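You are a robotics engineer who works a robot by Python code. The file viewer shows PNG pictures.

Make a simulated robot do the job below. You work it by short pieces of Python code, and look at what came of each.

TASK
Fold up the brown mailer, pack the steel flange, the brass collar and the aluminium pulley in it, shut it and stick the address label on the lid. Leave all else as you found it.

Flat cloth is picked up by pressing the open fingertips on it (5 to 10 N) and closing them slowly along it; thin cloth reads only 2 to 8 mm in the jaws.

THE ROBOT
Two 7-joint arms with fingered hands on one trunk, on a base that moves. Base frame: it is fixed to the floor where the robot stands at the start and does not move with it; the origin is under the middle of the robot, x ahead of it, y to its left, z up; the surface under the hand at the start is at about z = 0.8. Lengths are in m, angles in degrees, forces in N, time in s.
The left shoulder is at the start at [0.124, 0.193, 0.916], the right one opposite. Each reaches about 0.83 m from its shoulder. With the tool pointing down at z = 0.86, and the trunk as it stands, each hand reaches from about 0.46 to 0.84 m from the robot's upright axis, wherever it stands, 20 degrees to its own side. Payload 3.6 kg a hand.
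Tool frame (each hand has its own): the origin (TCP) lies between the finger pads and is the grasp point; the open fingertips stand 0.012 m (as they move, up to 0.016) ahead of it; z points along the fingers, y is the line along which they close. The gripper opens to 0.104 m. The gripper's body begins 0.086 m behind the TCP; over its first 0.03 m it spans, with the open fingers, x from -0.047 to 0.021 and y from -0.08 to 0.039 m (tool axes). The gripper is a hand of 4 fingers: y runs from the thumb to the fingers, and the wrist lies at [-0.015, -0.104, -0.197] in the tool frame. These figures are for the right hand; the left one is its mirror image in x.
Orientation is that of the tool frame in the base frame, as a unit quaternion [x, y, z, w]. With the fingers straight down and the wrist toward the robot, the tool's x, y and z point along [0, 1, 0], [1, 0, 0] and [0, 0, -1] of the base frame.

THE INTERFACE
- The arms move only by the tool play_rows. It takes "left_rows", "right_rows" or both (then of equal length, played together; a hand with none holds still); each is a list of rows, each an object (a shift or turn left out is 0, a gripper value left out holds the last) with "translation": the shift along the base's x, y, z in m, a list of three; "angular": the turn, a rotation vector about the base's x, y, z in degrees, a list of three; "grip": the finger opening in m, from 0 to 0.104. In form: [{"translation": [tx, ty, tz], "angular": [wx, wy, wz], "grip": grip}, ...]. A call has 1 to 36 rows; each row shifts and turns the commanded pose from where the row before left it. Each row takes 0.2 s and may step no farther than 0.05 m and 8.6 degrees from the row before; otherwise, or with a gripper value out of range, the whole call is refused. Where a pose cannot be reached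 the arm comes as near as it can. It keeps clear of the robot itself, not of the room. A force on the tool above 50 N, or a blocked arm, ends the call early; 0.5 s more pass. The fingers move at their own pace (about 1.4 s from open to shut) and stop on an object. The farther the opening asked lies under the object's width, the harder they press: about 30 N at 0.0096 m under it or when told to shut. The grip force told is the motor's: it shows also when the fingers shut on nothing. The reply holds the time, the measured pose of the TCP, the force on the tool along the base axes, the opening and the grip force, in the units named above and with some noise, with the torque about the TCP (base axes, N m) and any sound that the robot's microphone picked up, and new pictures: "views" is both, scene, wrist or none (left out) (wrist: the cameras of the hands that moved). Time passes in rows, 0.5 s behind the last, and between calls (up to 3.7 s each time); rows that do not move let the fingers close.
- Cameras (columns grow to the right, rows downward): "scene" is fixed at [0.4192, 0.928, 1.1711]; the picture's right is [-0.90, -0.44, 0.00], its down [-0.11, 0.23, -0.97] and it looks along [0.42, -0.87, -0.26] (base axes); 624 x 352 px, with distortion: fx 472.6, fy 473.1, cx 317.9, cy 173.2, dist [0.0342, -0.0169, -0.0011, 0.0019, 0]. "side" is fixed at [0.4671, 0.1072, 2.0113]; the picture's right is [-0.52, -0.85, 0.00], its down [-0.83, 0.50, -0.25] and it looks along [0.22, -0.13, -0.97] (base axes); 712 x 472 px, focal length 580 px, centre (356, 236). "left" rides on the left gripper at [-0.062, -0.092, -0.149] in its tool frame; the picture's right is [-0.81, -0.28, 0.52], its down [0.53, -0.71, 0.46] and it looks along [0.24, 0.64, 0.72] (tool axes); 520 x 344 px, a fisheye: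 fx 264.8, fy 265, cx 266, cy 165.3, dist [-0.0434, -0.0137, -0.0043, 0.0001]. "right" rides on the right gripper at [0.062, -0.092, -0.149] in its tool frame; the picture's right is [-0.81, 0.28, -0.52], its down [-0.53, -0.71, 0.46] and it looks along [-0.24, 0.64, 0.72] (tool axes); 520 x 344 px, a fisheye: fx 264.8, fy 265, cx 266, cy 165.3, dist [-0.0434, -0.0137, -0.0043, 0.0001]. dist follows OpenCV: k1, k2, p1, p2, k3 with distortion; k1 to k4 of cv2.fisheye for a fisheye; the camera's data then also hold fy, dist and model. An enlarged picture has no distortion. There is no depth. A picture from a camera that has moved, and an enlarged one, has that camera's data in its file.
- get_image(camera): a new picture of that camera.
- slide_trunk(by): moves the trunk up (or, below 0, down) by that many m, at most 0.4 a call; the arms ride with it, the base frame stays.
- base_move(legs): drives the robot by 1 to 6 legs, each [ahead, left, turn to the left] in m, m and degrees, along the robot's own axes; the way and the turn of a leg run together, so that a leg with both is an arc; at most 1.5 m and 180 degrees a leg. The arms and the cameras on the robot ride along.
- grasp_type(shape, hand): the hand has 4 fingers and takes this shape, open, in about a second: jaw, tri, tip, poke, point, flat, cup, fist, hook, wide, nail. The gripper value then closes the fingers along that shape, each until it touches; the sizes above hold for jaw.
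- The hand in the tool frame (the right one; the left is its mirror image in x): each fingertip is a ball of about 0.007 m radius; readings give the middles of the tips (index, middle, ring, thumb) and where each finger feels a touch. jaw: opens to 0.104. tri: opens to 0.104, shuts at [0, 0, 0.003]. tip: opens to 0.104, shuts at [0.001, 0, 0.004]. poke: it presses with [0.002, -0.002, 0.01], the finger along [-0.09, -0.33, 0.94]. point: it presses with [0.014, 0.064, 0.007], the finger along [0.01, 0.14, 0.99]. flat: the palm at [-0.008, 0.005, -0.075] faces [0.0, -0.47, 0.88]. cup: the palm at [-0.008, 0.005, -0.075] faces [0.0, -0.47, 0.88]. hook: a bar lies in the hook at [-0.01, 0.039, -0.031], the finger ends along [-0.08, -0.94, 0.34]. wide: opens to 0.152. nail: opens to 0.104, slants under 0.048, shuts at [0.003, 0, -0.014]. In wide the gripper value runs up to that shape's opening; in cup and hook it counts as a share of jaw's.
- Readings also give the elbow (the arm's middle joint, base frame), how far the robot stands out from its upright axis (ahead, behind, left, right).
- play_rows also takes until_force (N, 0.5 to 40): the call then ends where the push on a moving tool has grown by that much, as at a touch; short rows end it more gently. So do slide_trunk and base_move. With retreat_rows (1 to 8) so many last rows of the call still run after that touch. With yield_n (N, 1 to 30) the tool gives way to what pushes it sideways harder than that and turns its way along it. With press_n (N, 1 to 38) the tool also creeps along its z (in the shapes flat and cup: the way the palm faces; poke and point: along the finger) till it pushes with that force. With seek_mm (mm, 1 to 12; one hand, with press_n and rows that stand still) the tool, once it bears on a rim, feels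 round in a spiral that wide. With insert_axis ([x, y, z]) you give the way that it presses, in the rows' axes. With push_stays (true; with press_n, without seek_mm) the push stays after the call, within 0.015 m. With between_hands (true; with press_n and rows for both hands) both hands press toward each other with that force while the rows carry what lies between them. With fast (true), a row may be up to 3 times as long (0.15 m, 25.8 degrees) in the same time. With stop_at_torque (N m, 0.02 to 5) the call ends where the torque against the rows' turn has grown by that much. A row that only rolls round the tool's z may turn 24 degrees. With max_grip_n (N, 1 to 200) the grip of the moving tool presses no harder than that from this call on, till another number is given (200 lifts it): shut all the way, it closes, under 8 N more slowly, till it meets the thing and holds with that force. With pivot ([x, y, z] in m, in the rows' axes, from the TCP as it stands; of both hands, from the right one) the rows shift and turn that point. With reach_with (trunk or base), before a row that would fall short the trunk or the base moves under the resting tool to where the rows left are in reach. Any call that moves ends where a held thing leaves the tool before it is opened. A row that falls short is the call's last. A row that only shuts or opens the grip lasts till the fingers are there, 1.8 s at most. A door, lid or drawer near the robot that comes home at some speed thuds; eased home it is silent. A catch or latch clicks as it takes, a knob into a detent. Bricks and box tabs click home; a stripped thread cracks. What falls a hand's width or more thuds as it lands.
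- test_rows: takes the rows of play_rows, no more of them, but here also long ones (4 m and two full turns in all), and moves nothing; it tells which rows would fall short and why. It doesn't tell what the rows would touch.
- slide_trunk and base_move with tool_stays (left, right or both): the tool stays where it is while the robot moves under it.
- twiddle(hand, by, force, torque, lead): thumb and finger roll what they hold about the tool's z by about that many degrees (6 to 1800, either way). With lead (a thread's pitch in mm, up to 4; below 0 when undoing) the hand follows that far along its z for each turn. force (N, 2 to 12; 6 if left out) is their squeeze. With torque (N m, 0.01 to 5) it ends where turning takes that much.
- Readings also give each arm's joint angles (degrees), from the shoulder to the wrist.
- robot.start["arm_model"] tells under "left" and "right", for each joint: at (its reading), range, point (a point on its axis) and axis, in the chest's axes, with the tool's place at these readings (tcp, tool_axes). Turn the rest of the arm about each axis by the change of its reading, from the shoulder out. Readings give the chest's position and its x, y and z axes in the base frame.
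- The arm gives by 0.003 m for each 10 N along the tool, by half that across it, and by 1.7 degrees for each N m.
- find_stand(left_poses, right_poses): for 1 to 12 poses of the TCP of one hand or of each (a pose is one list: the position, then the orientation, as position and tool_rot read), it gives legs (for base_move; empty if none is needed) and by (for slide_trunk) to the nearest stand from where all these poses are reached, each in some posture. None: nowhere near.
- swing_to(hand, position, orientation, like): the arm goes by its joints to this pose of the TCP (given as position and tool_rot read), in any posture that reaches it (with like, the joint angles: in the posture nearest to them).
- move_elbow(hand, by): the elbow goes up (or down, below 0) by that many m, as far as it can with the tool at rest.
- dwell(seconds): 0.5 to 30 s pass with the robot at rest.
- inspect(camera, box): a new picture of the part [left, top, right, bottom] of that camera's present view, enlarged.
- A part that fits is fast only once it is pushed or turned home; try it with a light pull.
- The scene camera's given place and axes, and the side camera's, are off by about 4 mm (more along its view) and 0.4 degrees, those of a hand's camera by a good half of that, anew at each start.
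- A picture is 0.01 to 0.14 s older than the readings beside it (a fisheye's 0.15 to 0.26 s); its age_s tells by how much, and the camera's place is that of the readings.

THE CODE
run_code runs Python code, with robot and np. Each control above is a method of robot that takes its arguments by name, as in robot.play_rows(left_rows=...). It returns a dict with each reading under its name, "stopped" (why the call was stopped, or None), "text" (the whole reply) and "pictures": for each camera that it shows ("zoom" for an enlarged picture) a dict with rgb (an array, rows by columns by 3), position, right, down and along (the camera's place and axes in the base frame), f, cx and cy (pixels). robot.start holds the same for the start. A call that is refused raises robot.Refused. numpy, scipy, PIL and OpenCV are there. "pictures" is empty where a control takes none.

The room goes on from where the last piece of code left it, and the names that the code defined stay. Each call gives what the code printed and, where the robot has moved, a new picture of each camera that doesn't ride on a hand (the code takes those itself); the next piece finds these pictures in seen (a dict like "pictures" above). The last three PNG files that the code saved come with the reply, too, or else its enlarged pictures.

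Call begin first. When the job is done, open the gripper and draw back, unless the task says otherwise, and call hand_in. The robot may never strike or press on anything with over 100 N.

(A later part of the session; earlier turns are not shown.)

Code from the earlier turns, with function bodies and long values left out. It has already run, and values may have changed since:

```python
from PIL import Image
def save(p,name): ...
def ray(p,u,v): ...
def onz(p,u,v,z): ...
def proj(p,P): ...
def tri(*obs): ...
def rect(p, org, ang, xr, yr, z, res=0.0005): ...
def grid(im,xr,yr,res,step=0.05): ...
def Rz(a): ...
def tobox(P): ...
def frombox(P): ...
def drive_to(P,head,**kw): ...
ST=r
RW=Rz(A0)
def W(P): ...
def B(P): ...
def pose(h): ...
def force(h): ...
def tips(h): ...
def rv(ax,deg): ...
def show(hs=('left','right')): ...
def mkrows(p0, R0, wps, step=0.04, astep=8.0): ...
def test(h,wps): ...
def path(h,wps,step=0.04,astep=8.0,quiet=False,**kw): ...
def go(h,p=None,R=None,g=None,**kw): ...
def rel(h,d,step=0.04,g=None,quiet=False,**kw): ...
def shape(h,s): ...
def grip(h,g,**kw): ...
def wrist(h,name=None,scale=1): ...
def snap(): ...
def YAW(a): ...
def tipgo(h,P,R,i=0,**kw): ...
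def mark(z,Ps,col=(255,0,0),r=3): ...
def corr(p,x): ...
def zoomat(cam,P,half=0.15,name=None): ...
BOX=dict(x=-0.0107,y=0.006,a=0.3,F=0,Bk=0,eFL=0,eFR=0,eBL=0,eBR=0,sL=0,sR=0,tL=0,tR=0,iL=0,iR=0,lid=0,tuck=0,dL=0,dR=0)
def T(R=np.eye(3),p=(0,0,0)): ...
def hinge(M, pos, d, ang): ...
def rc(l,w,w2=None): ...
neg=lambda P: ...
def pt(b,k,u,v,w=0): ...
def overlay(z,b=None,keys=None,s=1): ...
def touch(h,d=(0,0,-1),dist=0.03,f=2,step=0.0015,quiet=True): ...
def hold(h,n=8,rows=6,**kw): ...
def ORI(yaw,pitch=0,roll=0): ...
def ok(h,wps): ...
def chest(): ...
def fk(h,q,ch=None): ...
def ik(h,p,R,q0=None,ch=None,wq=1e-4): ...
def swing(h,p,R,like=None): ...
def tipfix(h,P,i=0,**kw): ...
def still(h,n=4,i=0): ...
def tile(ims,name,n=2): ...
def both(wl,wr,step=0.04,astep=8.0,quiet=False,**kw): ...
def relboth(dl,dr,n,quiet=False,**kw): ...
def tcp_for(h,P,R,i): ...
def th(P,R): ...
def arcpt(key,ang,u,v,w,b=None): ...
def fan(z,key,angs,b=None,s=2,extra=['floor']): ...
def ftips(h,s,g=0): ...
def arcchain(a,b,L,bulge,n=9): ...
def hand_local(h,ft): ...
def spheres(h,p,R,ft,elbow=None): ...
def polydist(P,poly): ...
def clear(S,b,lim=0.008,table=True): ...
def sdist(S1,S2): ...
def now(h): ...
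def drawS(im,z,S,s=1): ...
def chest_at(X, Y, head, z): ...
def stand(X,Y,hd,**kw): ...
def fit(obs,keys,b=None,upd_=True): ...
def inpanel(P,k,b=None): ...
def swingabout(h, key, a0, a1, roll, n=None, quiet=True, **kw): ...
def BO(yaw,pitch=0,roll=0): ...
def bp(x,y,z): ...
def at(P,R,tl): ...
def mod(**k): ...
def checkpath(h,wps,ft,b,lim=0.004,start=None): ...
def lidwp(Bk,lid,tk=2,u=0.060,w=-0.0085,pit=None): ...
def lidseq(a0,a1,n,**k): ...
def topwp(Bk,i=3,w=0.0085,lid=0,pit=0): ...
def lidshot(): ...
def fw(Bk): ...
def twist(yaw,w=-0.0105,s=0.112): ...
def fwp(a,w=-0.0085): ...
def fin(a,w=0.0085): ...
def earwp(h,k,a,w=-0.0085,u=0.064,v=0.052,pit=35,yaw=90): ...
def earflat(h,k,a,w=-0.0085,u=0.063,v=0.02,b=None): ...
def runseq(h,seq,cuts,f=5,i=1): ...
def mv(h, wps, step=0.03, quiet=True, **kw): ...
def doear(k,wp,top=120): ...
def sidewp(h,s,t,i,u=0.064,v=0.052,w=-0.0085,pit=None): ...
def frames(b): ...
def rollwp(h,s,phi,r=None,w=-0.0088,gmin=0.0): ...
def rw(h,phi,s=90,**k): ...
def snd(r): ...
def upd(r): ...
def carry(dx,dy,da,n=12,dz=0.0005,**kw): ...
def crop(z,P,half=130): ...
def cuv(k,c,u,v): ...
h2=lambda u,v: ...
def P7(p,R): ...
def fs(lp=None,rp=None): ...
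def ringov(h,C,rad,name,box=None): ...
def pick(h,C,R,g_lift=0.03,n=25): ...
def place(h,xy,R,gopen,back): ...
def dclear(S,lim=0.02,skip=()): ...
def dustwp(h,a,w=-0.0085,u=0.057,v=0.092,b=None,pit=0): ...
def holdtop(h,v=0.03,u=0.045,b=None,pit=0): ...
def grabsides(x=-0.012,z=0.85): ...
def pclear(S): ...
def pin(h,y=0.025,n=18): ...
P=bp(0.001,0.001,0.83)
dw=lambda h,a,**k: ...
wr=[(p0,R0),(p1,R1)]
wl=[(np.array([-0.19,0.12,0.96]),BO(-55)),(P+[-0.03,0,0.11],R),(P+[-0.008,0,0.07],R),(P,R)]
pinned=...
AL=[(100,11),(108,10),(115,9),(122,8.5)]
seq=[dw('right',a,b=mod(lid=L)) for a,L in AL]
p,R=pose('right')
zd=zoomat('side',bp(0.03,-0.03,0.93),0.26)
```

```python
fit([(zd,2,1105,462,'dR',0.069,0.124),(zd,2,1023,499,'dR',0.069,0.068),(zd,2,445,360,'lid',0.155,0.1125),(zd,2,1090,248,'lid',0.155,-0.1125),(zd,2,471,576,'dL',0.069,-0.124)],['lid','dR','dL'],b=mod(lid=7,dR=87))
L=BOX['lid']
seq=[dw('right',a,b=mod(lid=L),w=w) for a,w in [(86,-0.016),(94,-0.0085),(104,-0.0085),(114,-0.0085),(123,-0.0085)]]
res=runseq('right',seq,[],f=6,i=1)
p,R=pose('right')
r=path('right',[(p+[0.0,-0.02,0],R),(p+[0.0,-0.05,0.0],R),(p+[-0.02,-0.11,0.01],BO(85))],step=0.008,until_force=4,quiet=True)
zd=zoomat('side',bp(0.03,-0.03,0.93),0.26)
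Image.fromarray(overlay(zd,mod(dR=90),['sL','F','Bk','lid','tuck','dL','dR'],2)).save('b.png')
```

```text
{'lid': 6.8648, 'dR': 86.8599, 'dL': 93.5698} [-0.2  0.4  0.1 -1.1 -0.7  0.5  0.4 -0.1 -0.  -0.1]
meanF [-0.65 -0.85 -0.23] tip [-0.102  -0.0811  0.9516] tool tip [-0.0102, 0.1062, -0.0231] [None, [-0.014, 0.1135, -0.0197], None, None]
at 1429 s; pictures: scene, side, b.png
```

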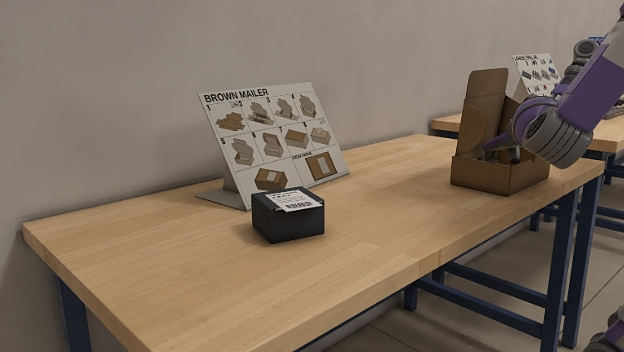

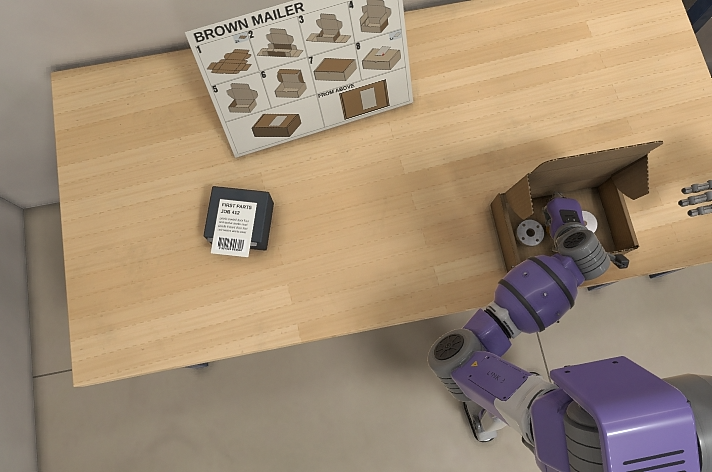

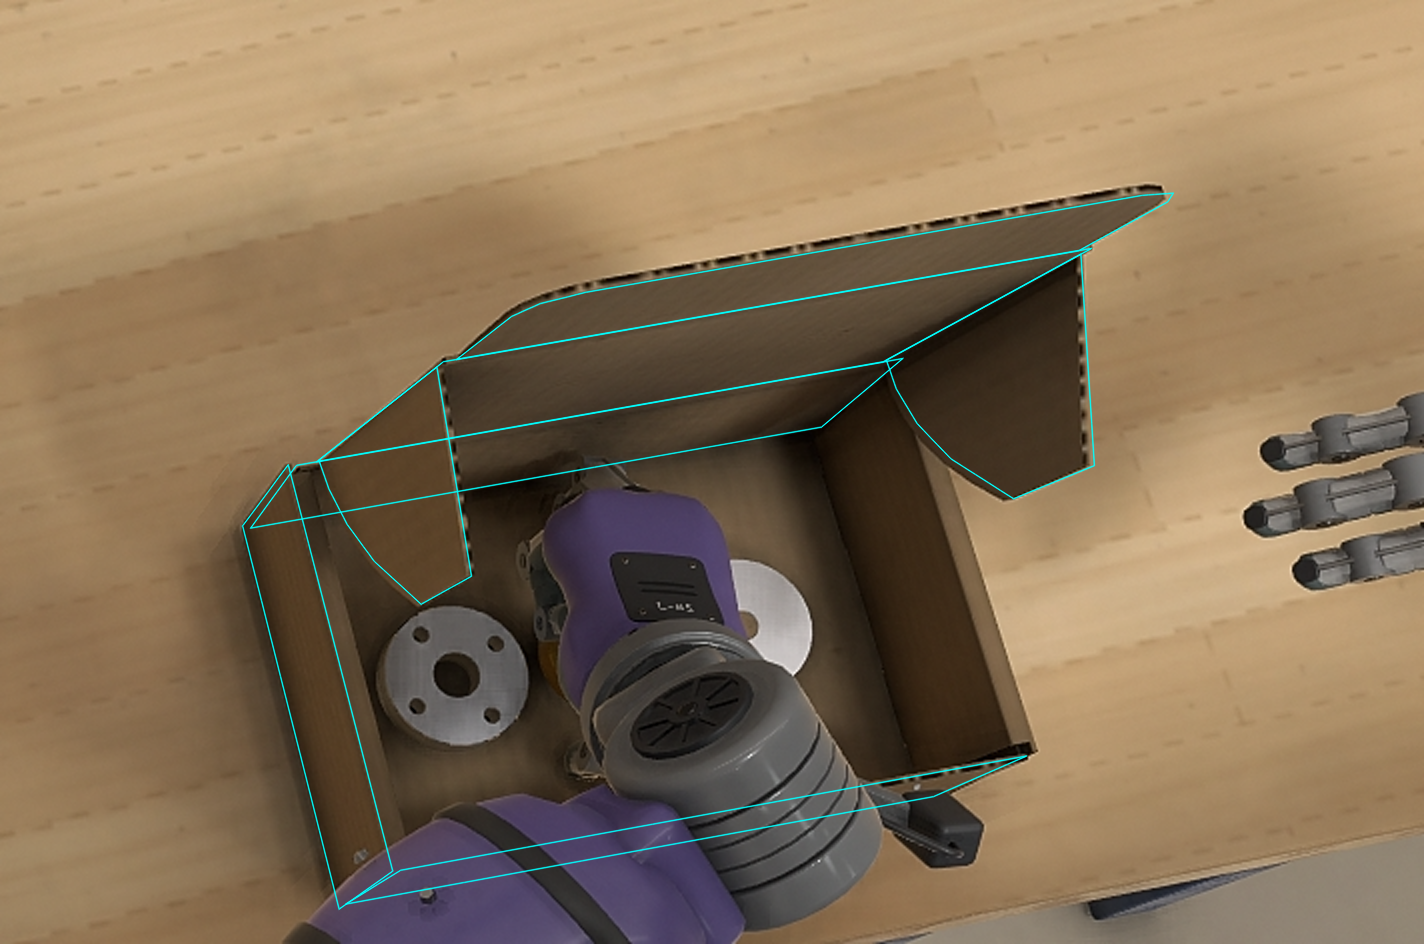

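```python
BOX.update(dR=92)
p,R=pose('left'); path('left',[(p+[0,0,0.015],R)],step=0.008,quiet=True)
wl=[(p+[-0.01,0,0.085],R),(p+[-0.04,0,0.125],R),(np.array([-0.20,0.14,0.96]),BO(-55)),(np.array([-0.19,0.30,0.98]),BO(-80))]
if checkpath('left',wl,ftips('left','tri',0.072),BOX,lim=0.006):
    r=mv('left',wl[:2],until_force=4)
    if not r['stopped']: mv('left',wl[2:])
shape('right','jaw'); grip('right',0.04)
upd(robot.slide_trunk(by=-0.06)); stand(-0.60,0.03,0); show()
def tuckwp(h,tau,lead,L=None,u=0.038,v=0.0):
    b=mod(tuck=tau,lid=BOX['lid'] if L is None else L); pit=b['Bk']+b['lid']+tau-90+lead
    return at(pt(b,'tuck',u,v),BO(0,pit),[0,-0.0005,0.0035]),b
TS=[(0,0),(2,10),(6,20),(14,25),(25,24),(40,16),(55,6),(70,-5),(85,-15),(100,-24),(108,-29)]
q=None
for tau,lead in TS:
    (p,R),b=tuckwp('right',tau,lead,v=-0.008); q,e1,e2=ik('right',p,R,q); pts=fk('right',q)[2]; S=spheres('right',p,R,ftips('right','jaw',0.003),pts[3])
    print(tau,lead,p.round(3),q.round(),round(e1,4),round(e2,1),pts[3].round(2),clear(S,b,0.004))
```

```text
clear
right jaw [[0.0052, 0.0597, 0.0018], [-0.0109, 0.0615, 0.004], [-0.0283, 0.064, -0.0011], [0.0068, -0.0529, 0.0037]]
right w 0.0382 gf 0.0 [[0.0057, 0.0274, 0.0042], [-0.011, 0.0271, 0.0037], [-0.0281, 0.0277, 0.0005], [-0.0002, -0.0275, 0.0025]]
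stand [-0.5979  0.0332] 0.1 None
t 1445.2 stopped None
  left tri p [-0.2779  0.3274  0.9203] y [ 0.17 -0.99  0.  ] z [-0. -0. -1.] F [ 0.4 -0.7 -1.2] w 0.071 gf 0.0 q [40.1, 99.7, -38.1, 122.5, 125.1, -47.7, -73.8]
  right jaw p [-0.2468 -0.2643  0.8784] y [0.1 1.  0. ] z [-0.  0. -1.] F [0.2 0.9 0.3] w 0.0382 gf 0.1 q [29.2, 81.4, -21.0, 112.7, 110.9, -61.4, -71.2]
0 0 [-0.054 -0.003  1.075] [  88.   16.  -45.  111.   27. -112.   52.] 0.0 0.0 [-0.26 -0.23  1.08] tuck/thtip:0 tuck/midtip:0 tuck/idxtip:1 tuck/ringtip:1 tuck/th:3 tuck/idx:4
2 10 [-0.056 -0.003  1.075] [  84.   20.  -50.  120.   16. -107.   56.] 0.0 0.0 [-0.27 -0.25  1.06] tuck/idxtip:0 tuck/midtip:0 tuck/thtip:0 tuck/idx:0 tuck/ringtip:1
6 20 [-0.06  -0.003  1.074] [  80.   24.  -56.  128.    1. -100.   60.] 0.0 0.0 [-0.29 -0.27  1.04] tuck/idx:-4 tuck/ringtip:0 tuck/idxtip:0 tuck/midtip:0 tuck/thtip:0 tuck/ring:1 tuck/mid:2
14 25 [-0.065 -0.003  1.072] [ 76.  28. -64. 131. -18. -94.  65.] 0.0 0.0 [-0.31 -0.28  1.02] tuck/idx:-7 tuck/ring:-1 tuck/ringtip:-1 tuck/mid:0 tuck/thtip:0 tuck/idxtip:0 tuck/midtip:0
25 24 [-0.072 -0.003  1.068] [ 73.  30. -70. 132. -33. -89.  70.] 0.0 0.0 [-0.32 -0.29  1.01] tuck/idx:-6 tuck/ring:-1 tuck/ringtip:-1 tuck/idxtip:0 tuck/midtip:0 tuck/thtip:0 tuck/mid:0
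40 16 [-0.08  -0.003  1.062] [ 70.  31. -75. 130. -46. -87.  75.] 0.0 0.0 [-0.33 -0.3   1.  ] tuck/idx:-2 tuck/ringtip:0 tuck/idxtip:0 tuck/midtip:0 tuck/thtip:0 tuck/ring:3 tuck/mid:4
55 6 [-0.086 -0.003  1.053] [ 68.  32. -78. 128. -55. -85.  80.] 0.0 0.0 [-0.34 -0.3   1.  ] tuck/idxtip:1 tuck/midtip:1 tuck/thtip:1 tuck/ringtip:1 tuck/idx:2
70 -5 [-0.09  -0.003  1.044] [ 67.  32. -81. 125. -62. -85.  84.] 0.0 0.0 [-0.35 -0.3   0.99] tuck/thtip:0 tuck/idxtip:0 tuck/midtip:0 tuck/th:2 tuck/ringtip:2
85 -15 [-0.091 -0.003  1.034] [ 65.  32. -83. 121. -70. -84.  89.] 0.0 0.0 [-0.35 -0.3   0.99] tuck/th:-2 tuck/idxtip:0 tuck/midtip:0 tuck/thtip:0 tuck/ringtip:2
100 -24 [-0.09  -0.003  1.024] [ 65.  31. -86. 115. -78. -85.  96.] 0.0 0.0 [-0.36 -0.3   0.98] tuck/th:-6 tuck/thtip:0 tuck/midtip:0 tuck/idxtip:0 tuck/ringtip:2
108 -29 [-0.088 -0.003  1.019] [ 65.  31. -87. 111. -82. -86.  99.] 0.0 0.0 [-0.36 -0.3   0.98] tuck/th:-9 tuck/midtip:-1 tuck/idxtip:-1 tuck/thtip:-1 tuck/ringtip:2
at 1445 s; pictures: scene, side
```

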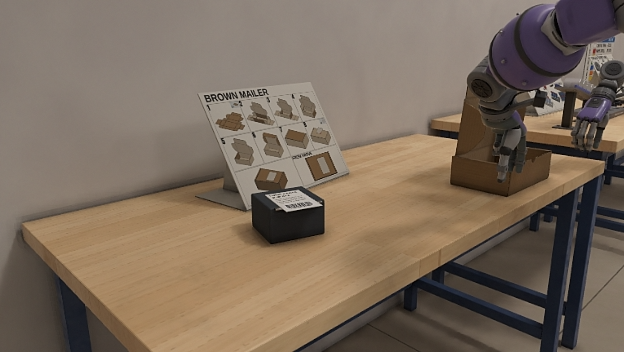

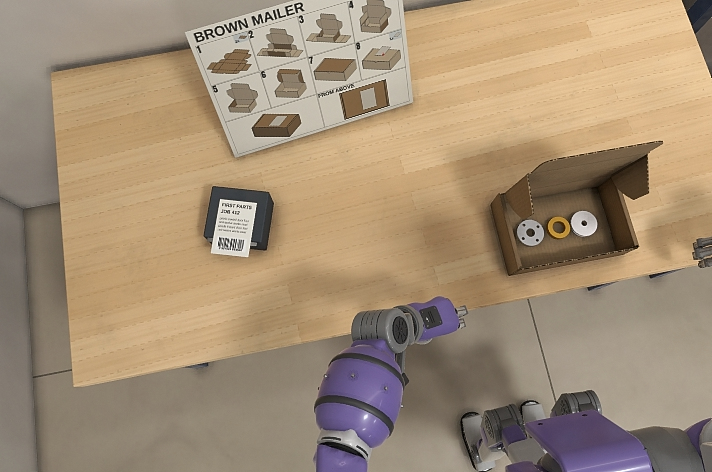

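```python
TS=[(0,0),(2,7),(6,13),(14,15),(25,14),(40,9),(55,3),(70,-3),(85,-9),(100,-13),(108,-15)]
(pt0,Rt0),_=tuckwp('right',0,4,v=-0.008)
grip('right',0.05)
wr=[(np.array([-0.19,-0.25,1.0]),BO(55)),(pt0+[-0.03,-0.19,0.01],BO(15,10)),(pt0+[0,-0.16,0.0],Rt0),(pt0,Rt0)]
if checkpath('right',wr,ftips('right','jaw',0.05),BOX,lim=0.006) and ok('right',wr+[tuckwp('right',t,l,v=-0.008)[0] for t,l in TS[1:]]):
    mv('right',wr[:3]); r=mv('right',wr[3:],until_force=3,quiet=False)
    if not r['stopped']:
        grip('right',0.0,max_grip_n=20); still('right'); print(ST['right_torque'])
zs=zoomat('scene',bp(0.03,0,0.97),0.28); Image.fromarray(overlay(zs,BOX,['sL','F','lid','tuck','dL'],2)).save('a.png')
```

```text
right w 0.0482 gf 0.0 [[0.0066, 0.031, 0.0038], [-0.0108, 0.0315, 0.0031], [-0.0286, 0.033, 0.0011], [0.0003, -0.0334, 0.0031]]
clear
every row is in reach
t 1456.7 stopped None
  right jaw p [-0.0527 -0.003   1.0756] y [ 0.98 -0.    0.18] z [ 0.18 -0.01 -0.98] F [-0.  -0.4  0.3] w 0.0484 gf 0.1 q [90.7, 20.4, -51.3, 113.8, 27.7, -107.7, 57.9]
  >> right joints allow a turn about the tool's z of: [110.0, -220.0]
right w 0.0 gf 19.8 [[0.005, 0.0047, 0.0039], [-0.0113, 0.0038, 0.0024], [-0.0275, 0.0041, 0.0002], [0.0001, -0.0084, 0.0022]]
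meanF [ 0.14 -0.08 -0.11] tip [-0.0499 -0.0013  1.071 ] tool tip [0.0043, 0.0023, 0.0042] [[0.0044, -0.0008, 0.0046], [-0.0103, -0.001, 0.0031], [-0.028, -0.0005, -0.0005], [0.0, -0.0047, 0.0034]] 
[0.06, 0.0, 0.05]
at 1461 s; pictures: scene, side, a.png
```

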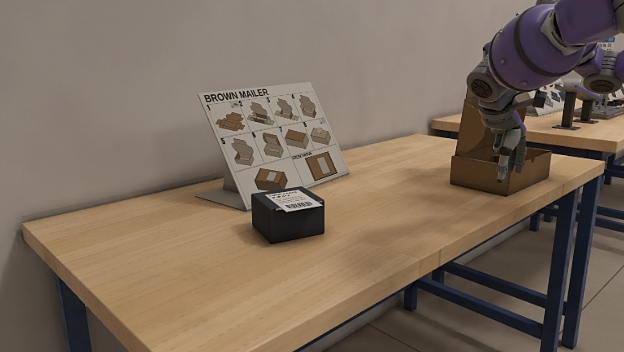

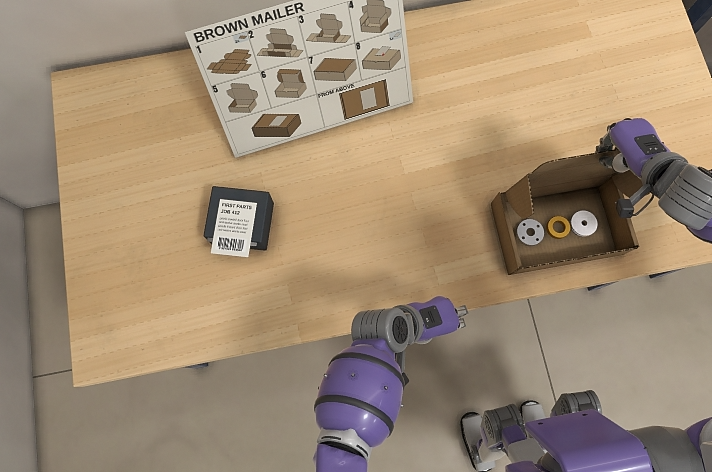

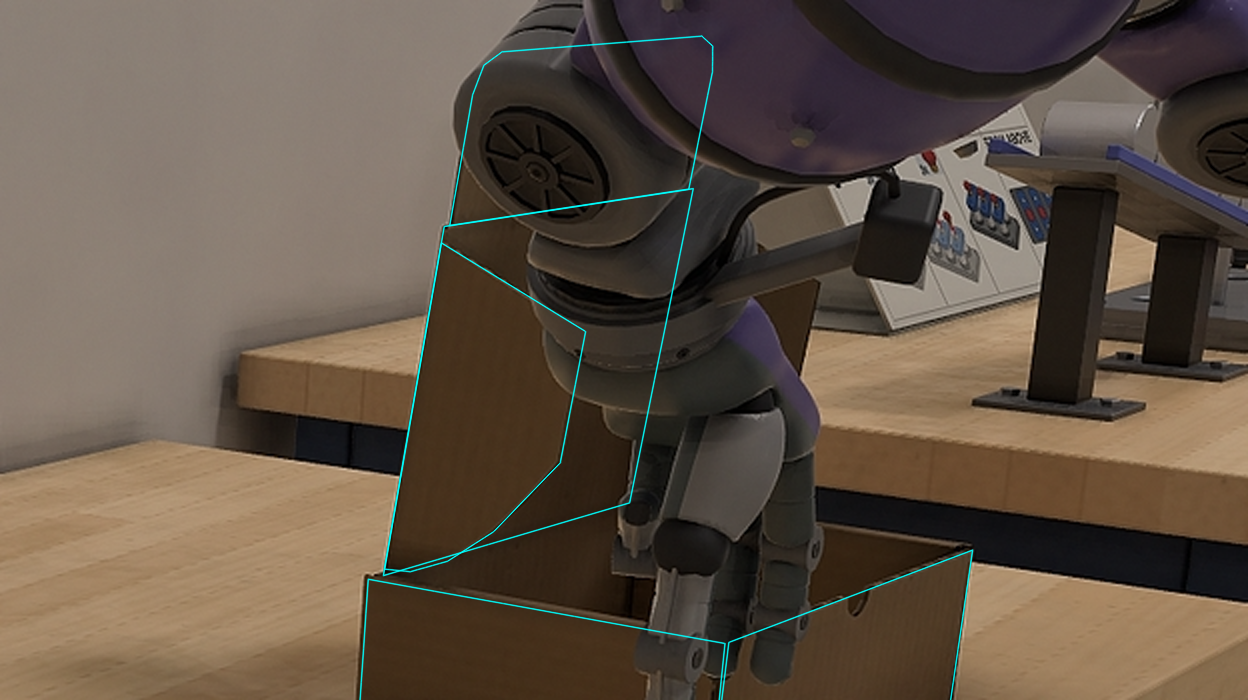

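```python
wl=[(np.array([-0.16,0.33,1.0]),BO(-100,25))]
if ok('left',wl): mv('left',wl)
def sideview(b,name,keys=['sL','F','lid','tuck','dL'],C=None,hw=110):
    p=wrist('left'); c=proj(p,B(bp(0.0,0.05,0.97) if C is None else C))[0]
    c=np.clip(c,[hw,hw],[520-hw,344-hw]); z=robot.inspect(camera='left',box=[int(c[0]-hw),int(c[1]-hw),int(c[0]+hw),int(c[1]+hw)])['pictures']['zoom']
    Image.fromarray(overlay(z,b,keys,2)).save(name); return z
def tseq(TS,L=None,dz=-0.0008):
    out=[]
    for (a,l) in TS:
        (p,R),b=tuckwp('right',a,l,L=L,v=-0.008); out.append((p+[0,0,dz],R))
    return out
for a,l in TS[1:6]:
    r=path('right',tseq([(a,l)]),step=0.002,astep=2.5,quiet=True,until_force=12); print(a,l,r['stopped']); still('right'); print(' torque',(RW.T@np.array(ST['right_torque'])).round(2))
    if r['stopped']: break
z=sideview(mod(tuck=a),'a.png')
zd=zoomat('side',bp(0.03,-0.03,0.93),0.26)
Image.fromarray(overlay(zd,mod(tuck=a),['sL','F','Bk','lid','tuck','dL','dR'],2)).save('b.png')
```

```text
every row is in reach
2 7 None
meanF [-0.15 -1.92 -0.01] tip [-0.0525  0.0024  1.0719] tool tip [0.0043, 0.0023, 0.0042] [[0.0048, -0.0015, 0.0043], [-0.0114, -0.0012, 0.0028], [-0.0278, 0.0004, -0.0007], [-0.0014, -0.0042, 0.0019]] 
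 torque [0.04 0.05 0.1 ]
6 13 None
meanF [-0.86 -0.48  2.65] tip [-0.0566  0.0024  1.0715] tool tip [0.0043, 0.0023, 0.0042] [[0.0049, -0.0014, 0.0024], [-0.0111, 0.0003, 0.0025], [-0.0285, -0.0003, -0.0012], [-0.0012, -0.0042, 0.0028]] 
 torque [0.01 0.18 0.  ]
14 15 None
meanF [-1.99  2.37  5.15] tip [-0.0605  0.0033  1.0704] tool tip [0.0053, 0.0032, 0.0041] [[0.0071, 0.0032, -0.0143], [-0.0114, -0.0009, 0.0019], [-0.0281, -0.0005, -0.001], [0.0004, -0.0041, 0.0038]] 
 torque [0.03 0.28 0.02]
25 14 None
meanF [-2.59  2.25  5.36] tip [-0.0662  0.0034  1.068 ] tool tip [0.0053, 0.0032, 0.0041] [[0.0061, 0.0027, -0.0151], [-0.0108, -0.0005, 0.0021], [-0.0271, 0.0, -0.0007], [0.0001, -0.0035, 0.0045]] 
 torque [-0.01  0.25 -0.02]
40 9 None
meanF [-3.    2.08  6.84] tip [-0.0747  0.0014  1.0635] tool tip [0.0053, 0.0032, 0.0041] [[0.0053, -0.0005, 0.0029], [-0.0109, -0.0007, 0.0018], [-0.0285, 0.0001, -0.002], [0.0001, -0.0039, 0.0048]] 
 torque [0.02 0.18 0.03]
at 1475 s; pictures: scene, side, a.png, b.png
```

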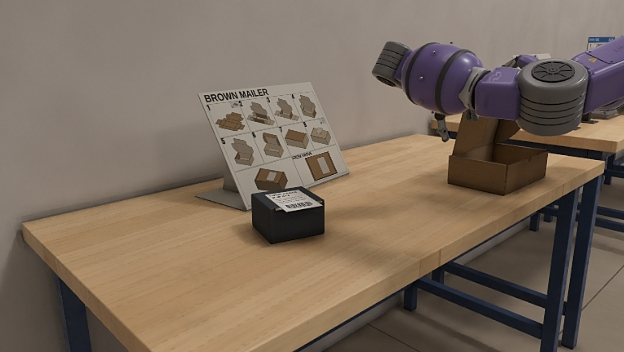

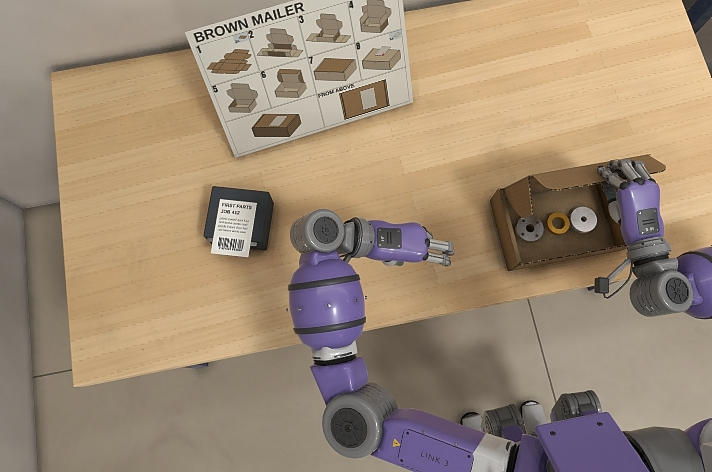

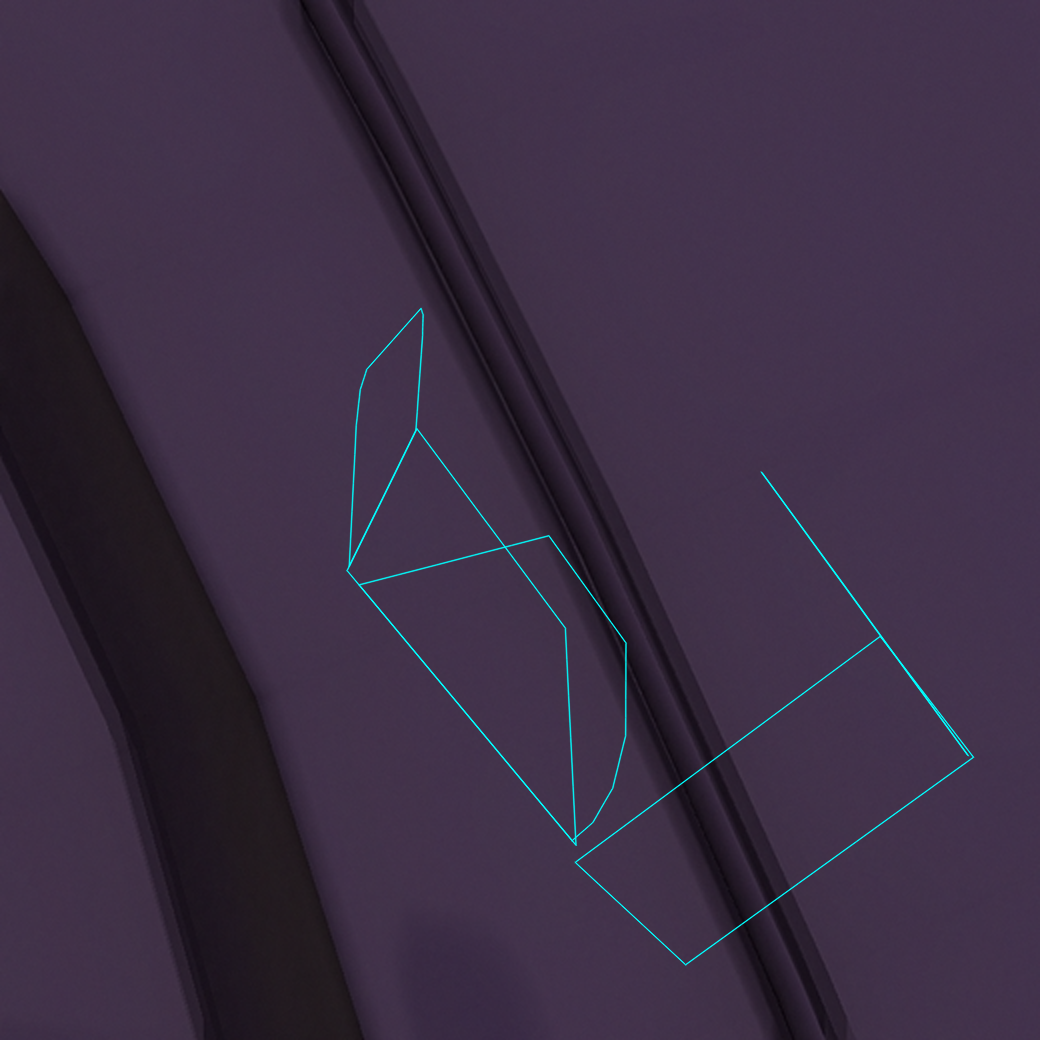

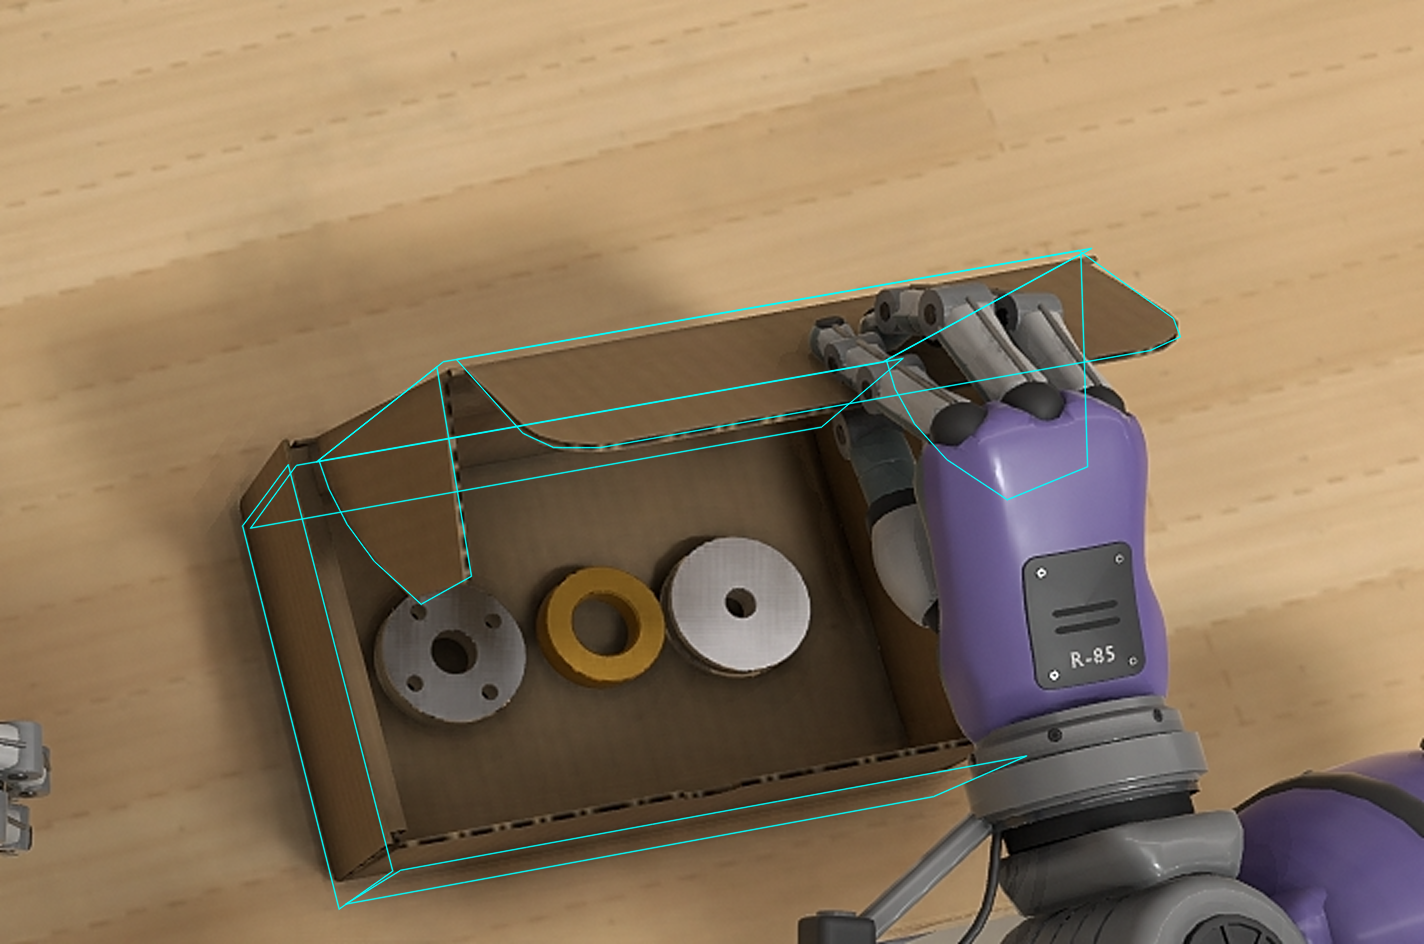

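```python
obs=[(zd,2,338,880,'sL',0,0.0805),(zd,2,241,503,'sL',0,-0.0805),(zd,2,290,441,'sL',0.078,-0.0805),(zd,2,397,846,'F',0.078,-0.1205),(zd,2,449,372,'lid',0.155,0.1125),(zd,2,1096,258,'lid',0.155,-0.1125),(zd,2,598,447,'tuck',0.072,0.09),(zd,2,1155,350,'tuck',0.072,-0.09)]
fit(obs,['x','y','a','lid','tuck'],b=mod(lid=11,tuck=35))
p,R=pose('right'); PIN=inpanel(p+R@np.array([0,-0.0005,0.0035]),'tuck'); print(PIN)
def tseq(TS,L=None,dz=0.0):
    out=[]
    for (a,l) in TS:
        (p,R),b=tuckwp('right',a,l,L=L,u=PIN[0],v=PIN[1]); out.append((p+[0,0,dz],R))
    return out
for a,l in [(50,3),(65,-3),(80,-9)]:
    r=path('right',tseq([(a,l)]),step=0.002,astep=2.5,quiet=True,until_force=12); print(a,l,r['stopped']); still('right'); print(' torque',(RW.T@np.array(ST['right_torque'])).round(2))
    if r['stopped']: break
zd=zoomat('side',bp(0.03,-0.03,0.93),0.26)
Image.fromarray(overlay(zd,mod(tuck=a),['sL','F','Bk','lid','tuck','dL','dR'],2)).save('b.png')
```

```text
{'x': -0.1031, 'y': 0.0034, 'a': -0.4132, 'lid': 11.5061, 'tuck': 32.5807} [-0.8  1.8 -0.2 -0.2 -1.6 -0.4  0.1 -0.8 -0.3 -0.6 -0.  -0.   2.4 -0.1  0.3  0.2]
[ 0.0379 -0.0071 -0.0026]
50 3 None
meanF [-3.57  0.6  11.4 ] tip [-0.0828  0.0017  1.0566] tool tip [0.0074, 0.0054, 0.0048] [[0.0075, 0.0012, 0.0044], [-0.0127, 0.0012, 0.0033], [-0.0279, 0.0026, -0.0019], [0.0002, -0.0019, 0.0034]] 
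 torque [-0.07 -0.03  0.02]
65 -3 None
meanF [-2.5  -0.79  8.33] tip [-0.087   0.0006  1.0433] tool tip [0.0057, 0.005, 0.0052] [[0.0059, 0.0004, 0.0058], [-0.0117, 0.0008, 0.0041], [-0.0269, 0.0018, -0.0004], [0.0003, -0.0023, 0.0017]] 
 torque [-0.   -0.11 -0.01]
80 -9 None
meanF [-2.87 -3.74  8.3 ] tip [-0.0878  0.0021  1.0334] tool tip [0.006, 0.0039, 0.0054] [[0.006, 0.0012, 0.0049], [-0.0113, -0.0001, 0.0044], [-0.0263, -0.0001, 0.0006], [0.0001, -0.0035, 0.0015]] 
 torque [ 0.05 -0.15  0.02]
at 1483 s; pictures: scene, side, b.png
```

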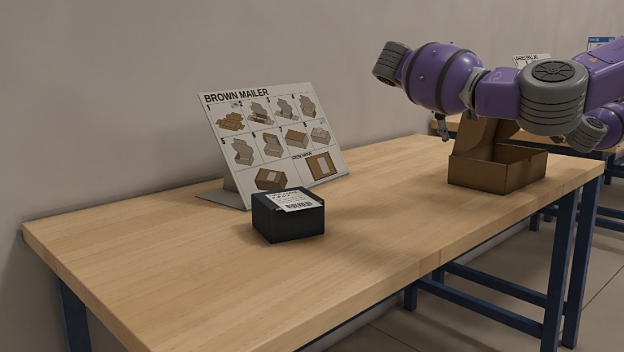

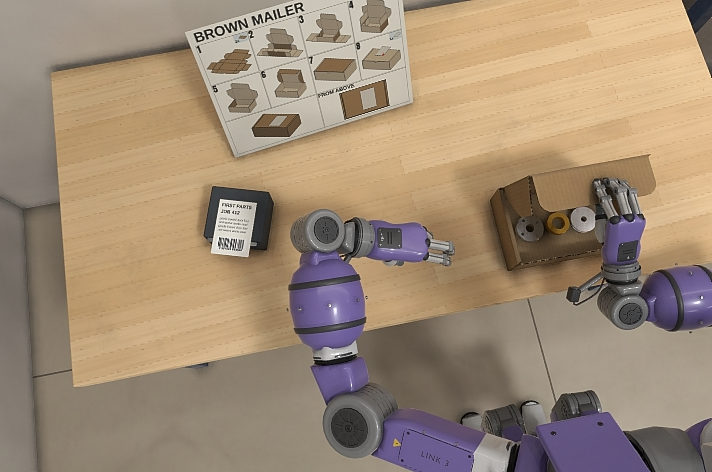

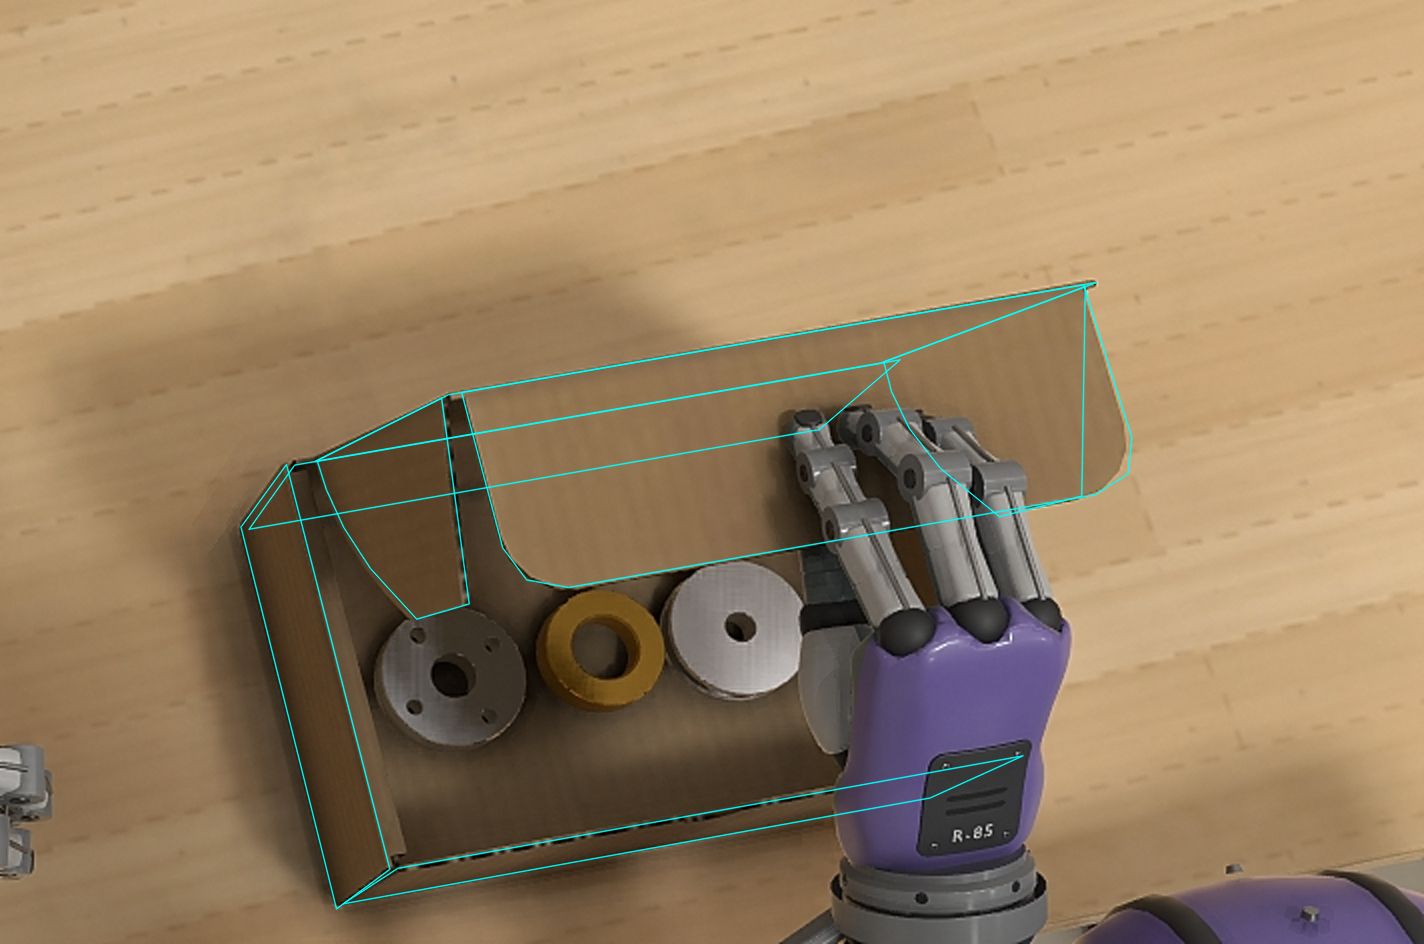

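```python
seq=tseq([(90,-9),(98,-10),(106,-11)])
for p,R in seq:
    q,e1,e2=ik('right',p,R); S=spheres('right',p,R,ftips('right','jaw',0.003),fk('right',q)[2][3]); print(q.round(),round(e1,4),clear(S,mod(tuck=0),0.05))
if ok('right',seq):
    for s in seq:
        r=path('right',[s],step=0.002,astep=2.5,quiet=True,until_force=12); still('right'); print(' torque',(RW.T@np.array(ST['right_torque'])).round(2))
        if r['stopped']: break
zd=zoomat('side',bp(0.03,-0.03,0.93),0.26)
Image.fromarray(overlay(zd,mod(tuck=106),['sL','F','Bk','lid','tuck','dL','dR'],2)).save('b.png')
zs=zoomat('scene',bp(0.03,0,0.95),0.24); Image.fromarray(overlay(zs,mod(tuck=106),['sL','F','lid','tuck','dL'],2)).save('a.png')
```

```text
[ 70.  30. -94. 107. -86. -93. 103.] 0.0 tuck/midtip:27 tuck/idxtip:27 lid/midtip:29 lid/idxtip:29 tuck/ringtip:31 lid/thtip:31 tuck/thtip:32 lid/ringtip:33 tuck/mid:36 tuck/idx:38 lid/mid:40 lid/idx:40 tuck/ring:40 lid/ring:43 lid/th:43 tuck/th:44
[ 70.  28. -96.  99. -92. -96. 108.] 0.0 tuck/idxtip:28 tuck/midtip:28 lid/idxtip:28 lid/midtip:28 lid/thtip:30 F/flange:31 F/cam:31 tuck/ringtip:32 tuck/thtip:32 lid/ringtip:32 F/wrist:34 table/wrist:37 tuck/mid:38 tuck/idx:39 lid/mid:39 lid/idx:40 tuck/ring:42 lid/th:42 lid/ring:43 tuck/th:44 F/fore:48
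[  71.   25.  -97.   90.  -97. -101.  113.] 0.0 F/flange:6 table/wrist:8 F/cam:10 F/wrist:14 F/fore:27 lid/thtip:28 lid/idxtip:28 lid/midtip:28 tuck/idxtip:28 tuck/midtip:28 lid/ringtip:32 tuck/ringtip:32 tuck/thtip:33 eFR/fore:35 sR/fore:35 floor/wrist:37 table/fore:37 iR/fore:38 tR/fore:38 tuck/mid:39 lid/th:39 lid/mid:39 tuck/idx:39 lid/idx:39 F/palm:40 tuck/ring:42 lid/ring:43 tuck/th:45 iL/cam:47 tL/cam:47 eFL/cam:48
every row is in reach
meanF [-2.08 -3.5   6.58] tip [-0.089   0.0026  1.0278] tool tip [0.006, 0.0039, 0.0054] [[0.0063, 0.0009, 0.0052], [-0.0107, -0.0001, 0.004], [-0.0272, 0.0, 0.0], [0.0004, -0.0028, 0.0017]] 
 torque [ 0.05 -0.07 -0.01]
meanF [-1.37 -1.75  5.59] tip [-0.0859  0.0021  1.0243] tool tip [0.006, 0.0039, 0.0054] [[0.0061, -0.0002, 0.0051], [-0.0112, -0.0004, 0.005], [-0.0277, 0.0002, 0.0008], [0.0, -0.003, 0.0025]] 
 torque [ 0.04 -0.1   0.05]
meanF [-2.11 -1.98  5.76] tip [-0.0865  0.0019  1.0194] tool tip [0.006, 0.0039, 0.0054] [[0.0056, 0.0005, 0.0045], [-0.0106, 0.0, 0.005], None, [-0.0002, -0.0035, 0.0025]] 
 torque [ 0.05 -0.12  0.01]
at 1489 s; pictures: scene, side, b.png, a.png
```

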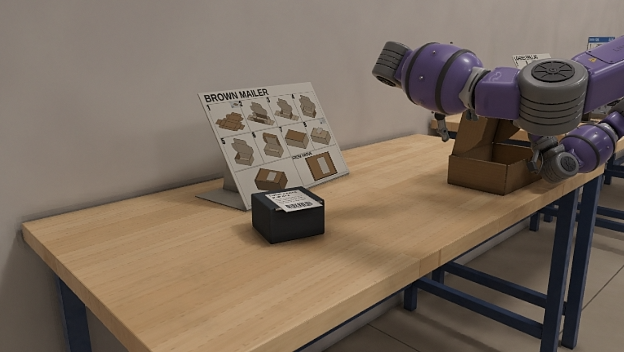

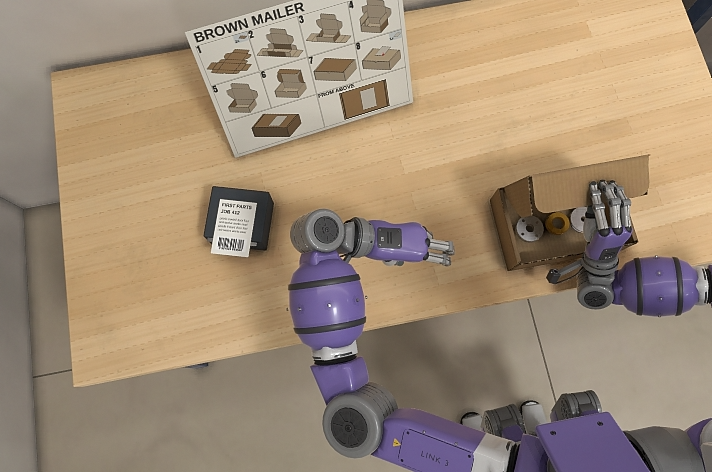

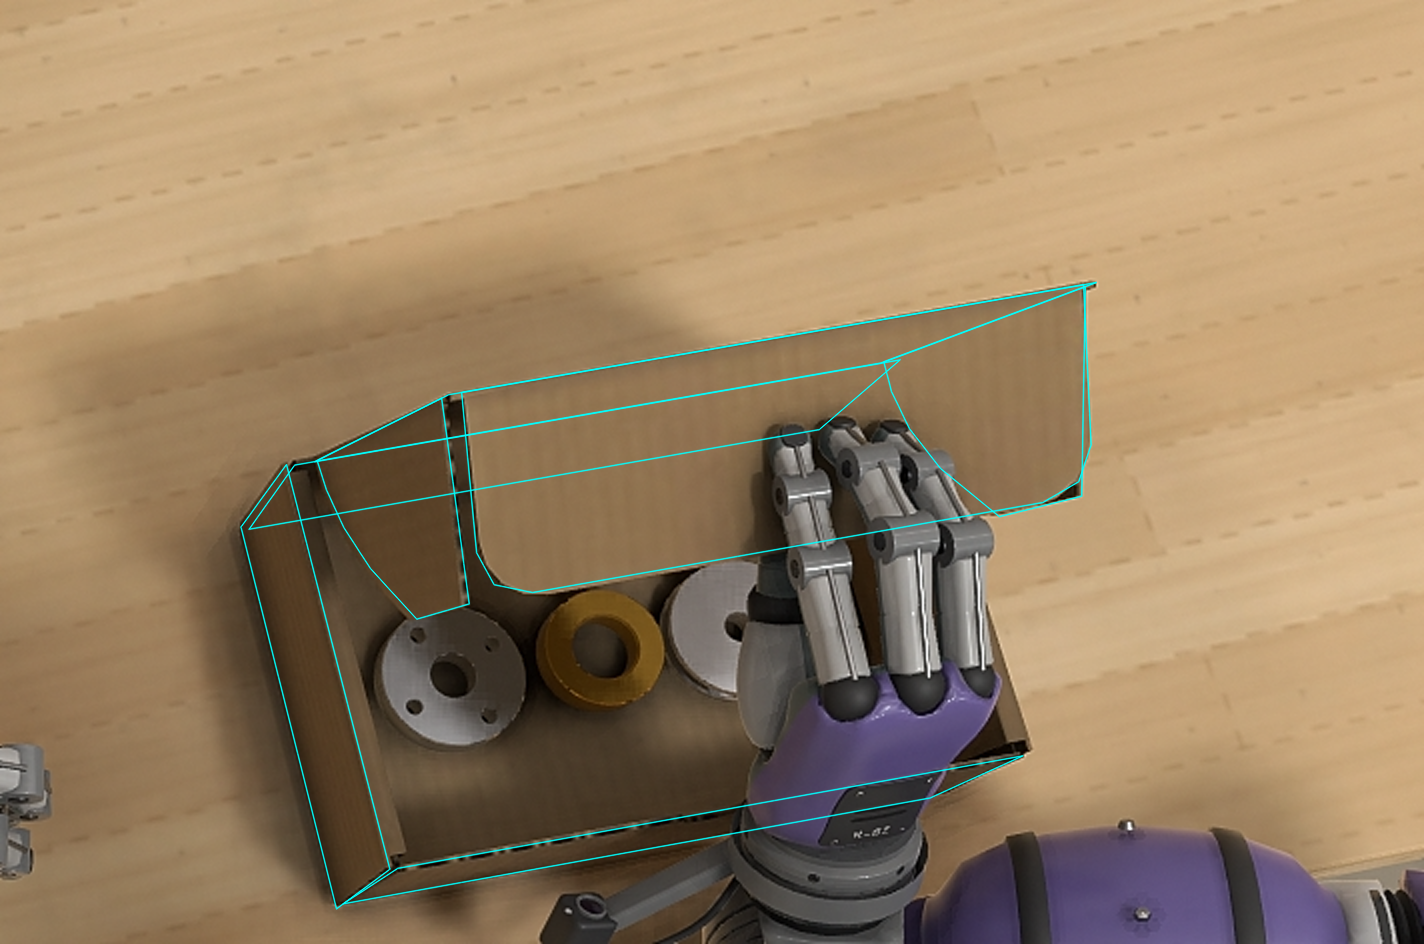

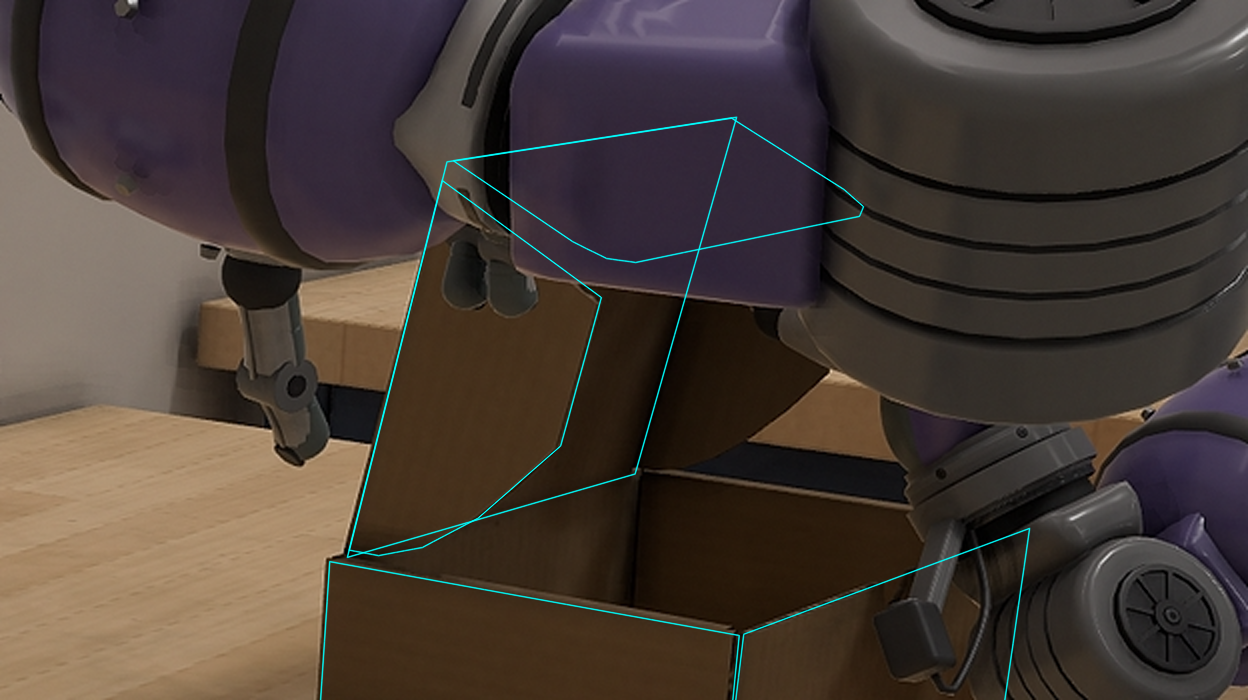

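```python
r=path('right',tseq([(98,-10),(90,-9),(82,-8)]),step=0.003,astep=3,quiet=True,until_force=12); still('right'); print(' torque',(RW.T@np.array(ST['right_torque'])).round(2))
grip('right',0.05); still('right')
p,R=pose('right')
r=path('right',[(p+[-0.035,0,0.006],R),(p+[-0.075,0,0.012],R)],step=0.008,until_force=3,quiet=True); print(r['stopped'])
mv('left',[(np.array([-0.2,0.36,0.93]),BO(-85,0))])
zd=zoomat('side',bp(0.03,-0.03,0.93),0.26)
Image.fromarray(overlay(zd,mod(tuck=75,lid=8),['sL','F','Bk','lid','tuck','dL','dR'],2)).save('b.png')
zs=zoomat('scene',bp(0.03,0,0.95),0.24); Image.fromarray(overlay(zs,mod(tuck=75,lid=8),['sL','F','lid','tuck','dL'],2)).save('a.png')
```

```text
meanF [-1.07 -2.19  3.28] tip [-0.0894  0.002   1.0332] tool tip [0.0059, 0.0029, 0.0043] [[0.0055, -0.0006, 0.0045], [-0.0102, -0.0009, 0.0042], [-0.028, -0.0012, 0.0011], [0.0002, -0.0036, 0.0024]] 
 torque [ 0.07 -0.08 -0.02]
right w 0.0499 gf 0.1 [[0.0061, 0.0316, 0.0041], [-0.0112, 0.0324, 0.0039], [-0.0274, 0.0315, 0.0008], [-0.0006, -0.0333, 0.0028]]
meanF [-0.11  0.02 -0.04] tip [-0.0877  0.0023  1.0605] tool tip [0.0061, 0.0316, 0.0041] None 
None
at 1501 s; pictures: scene, side, b.png, a.png
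```

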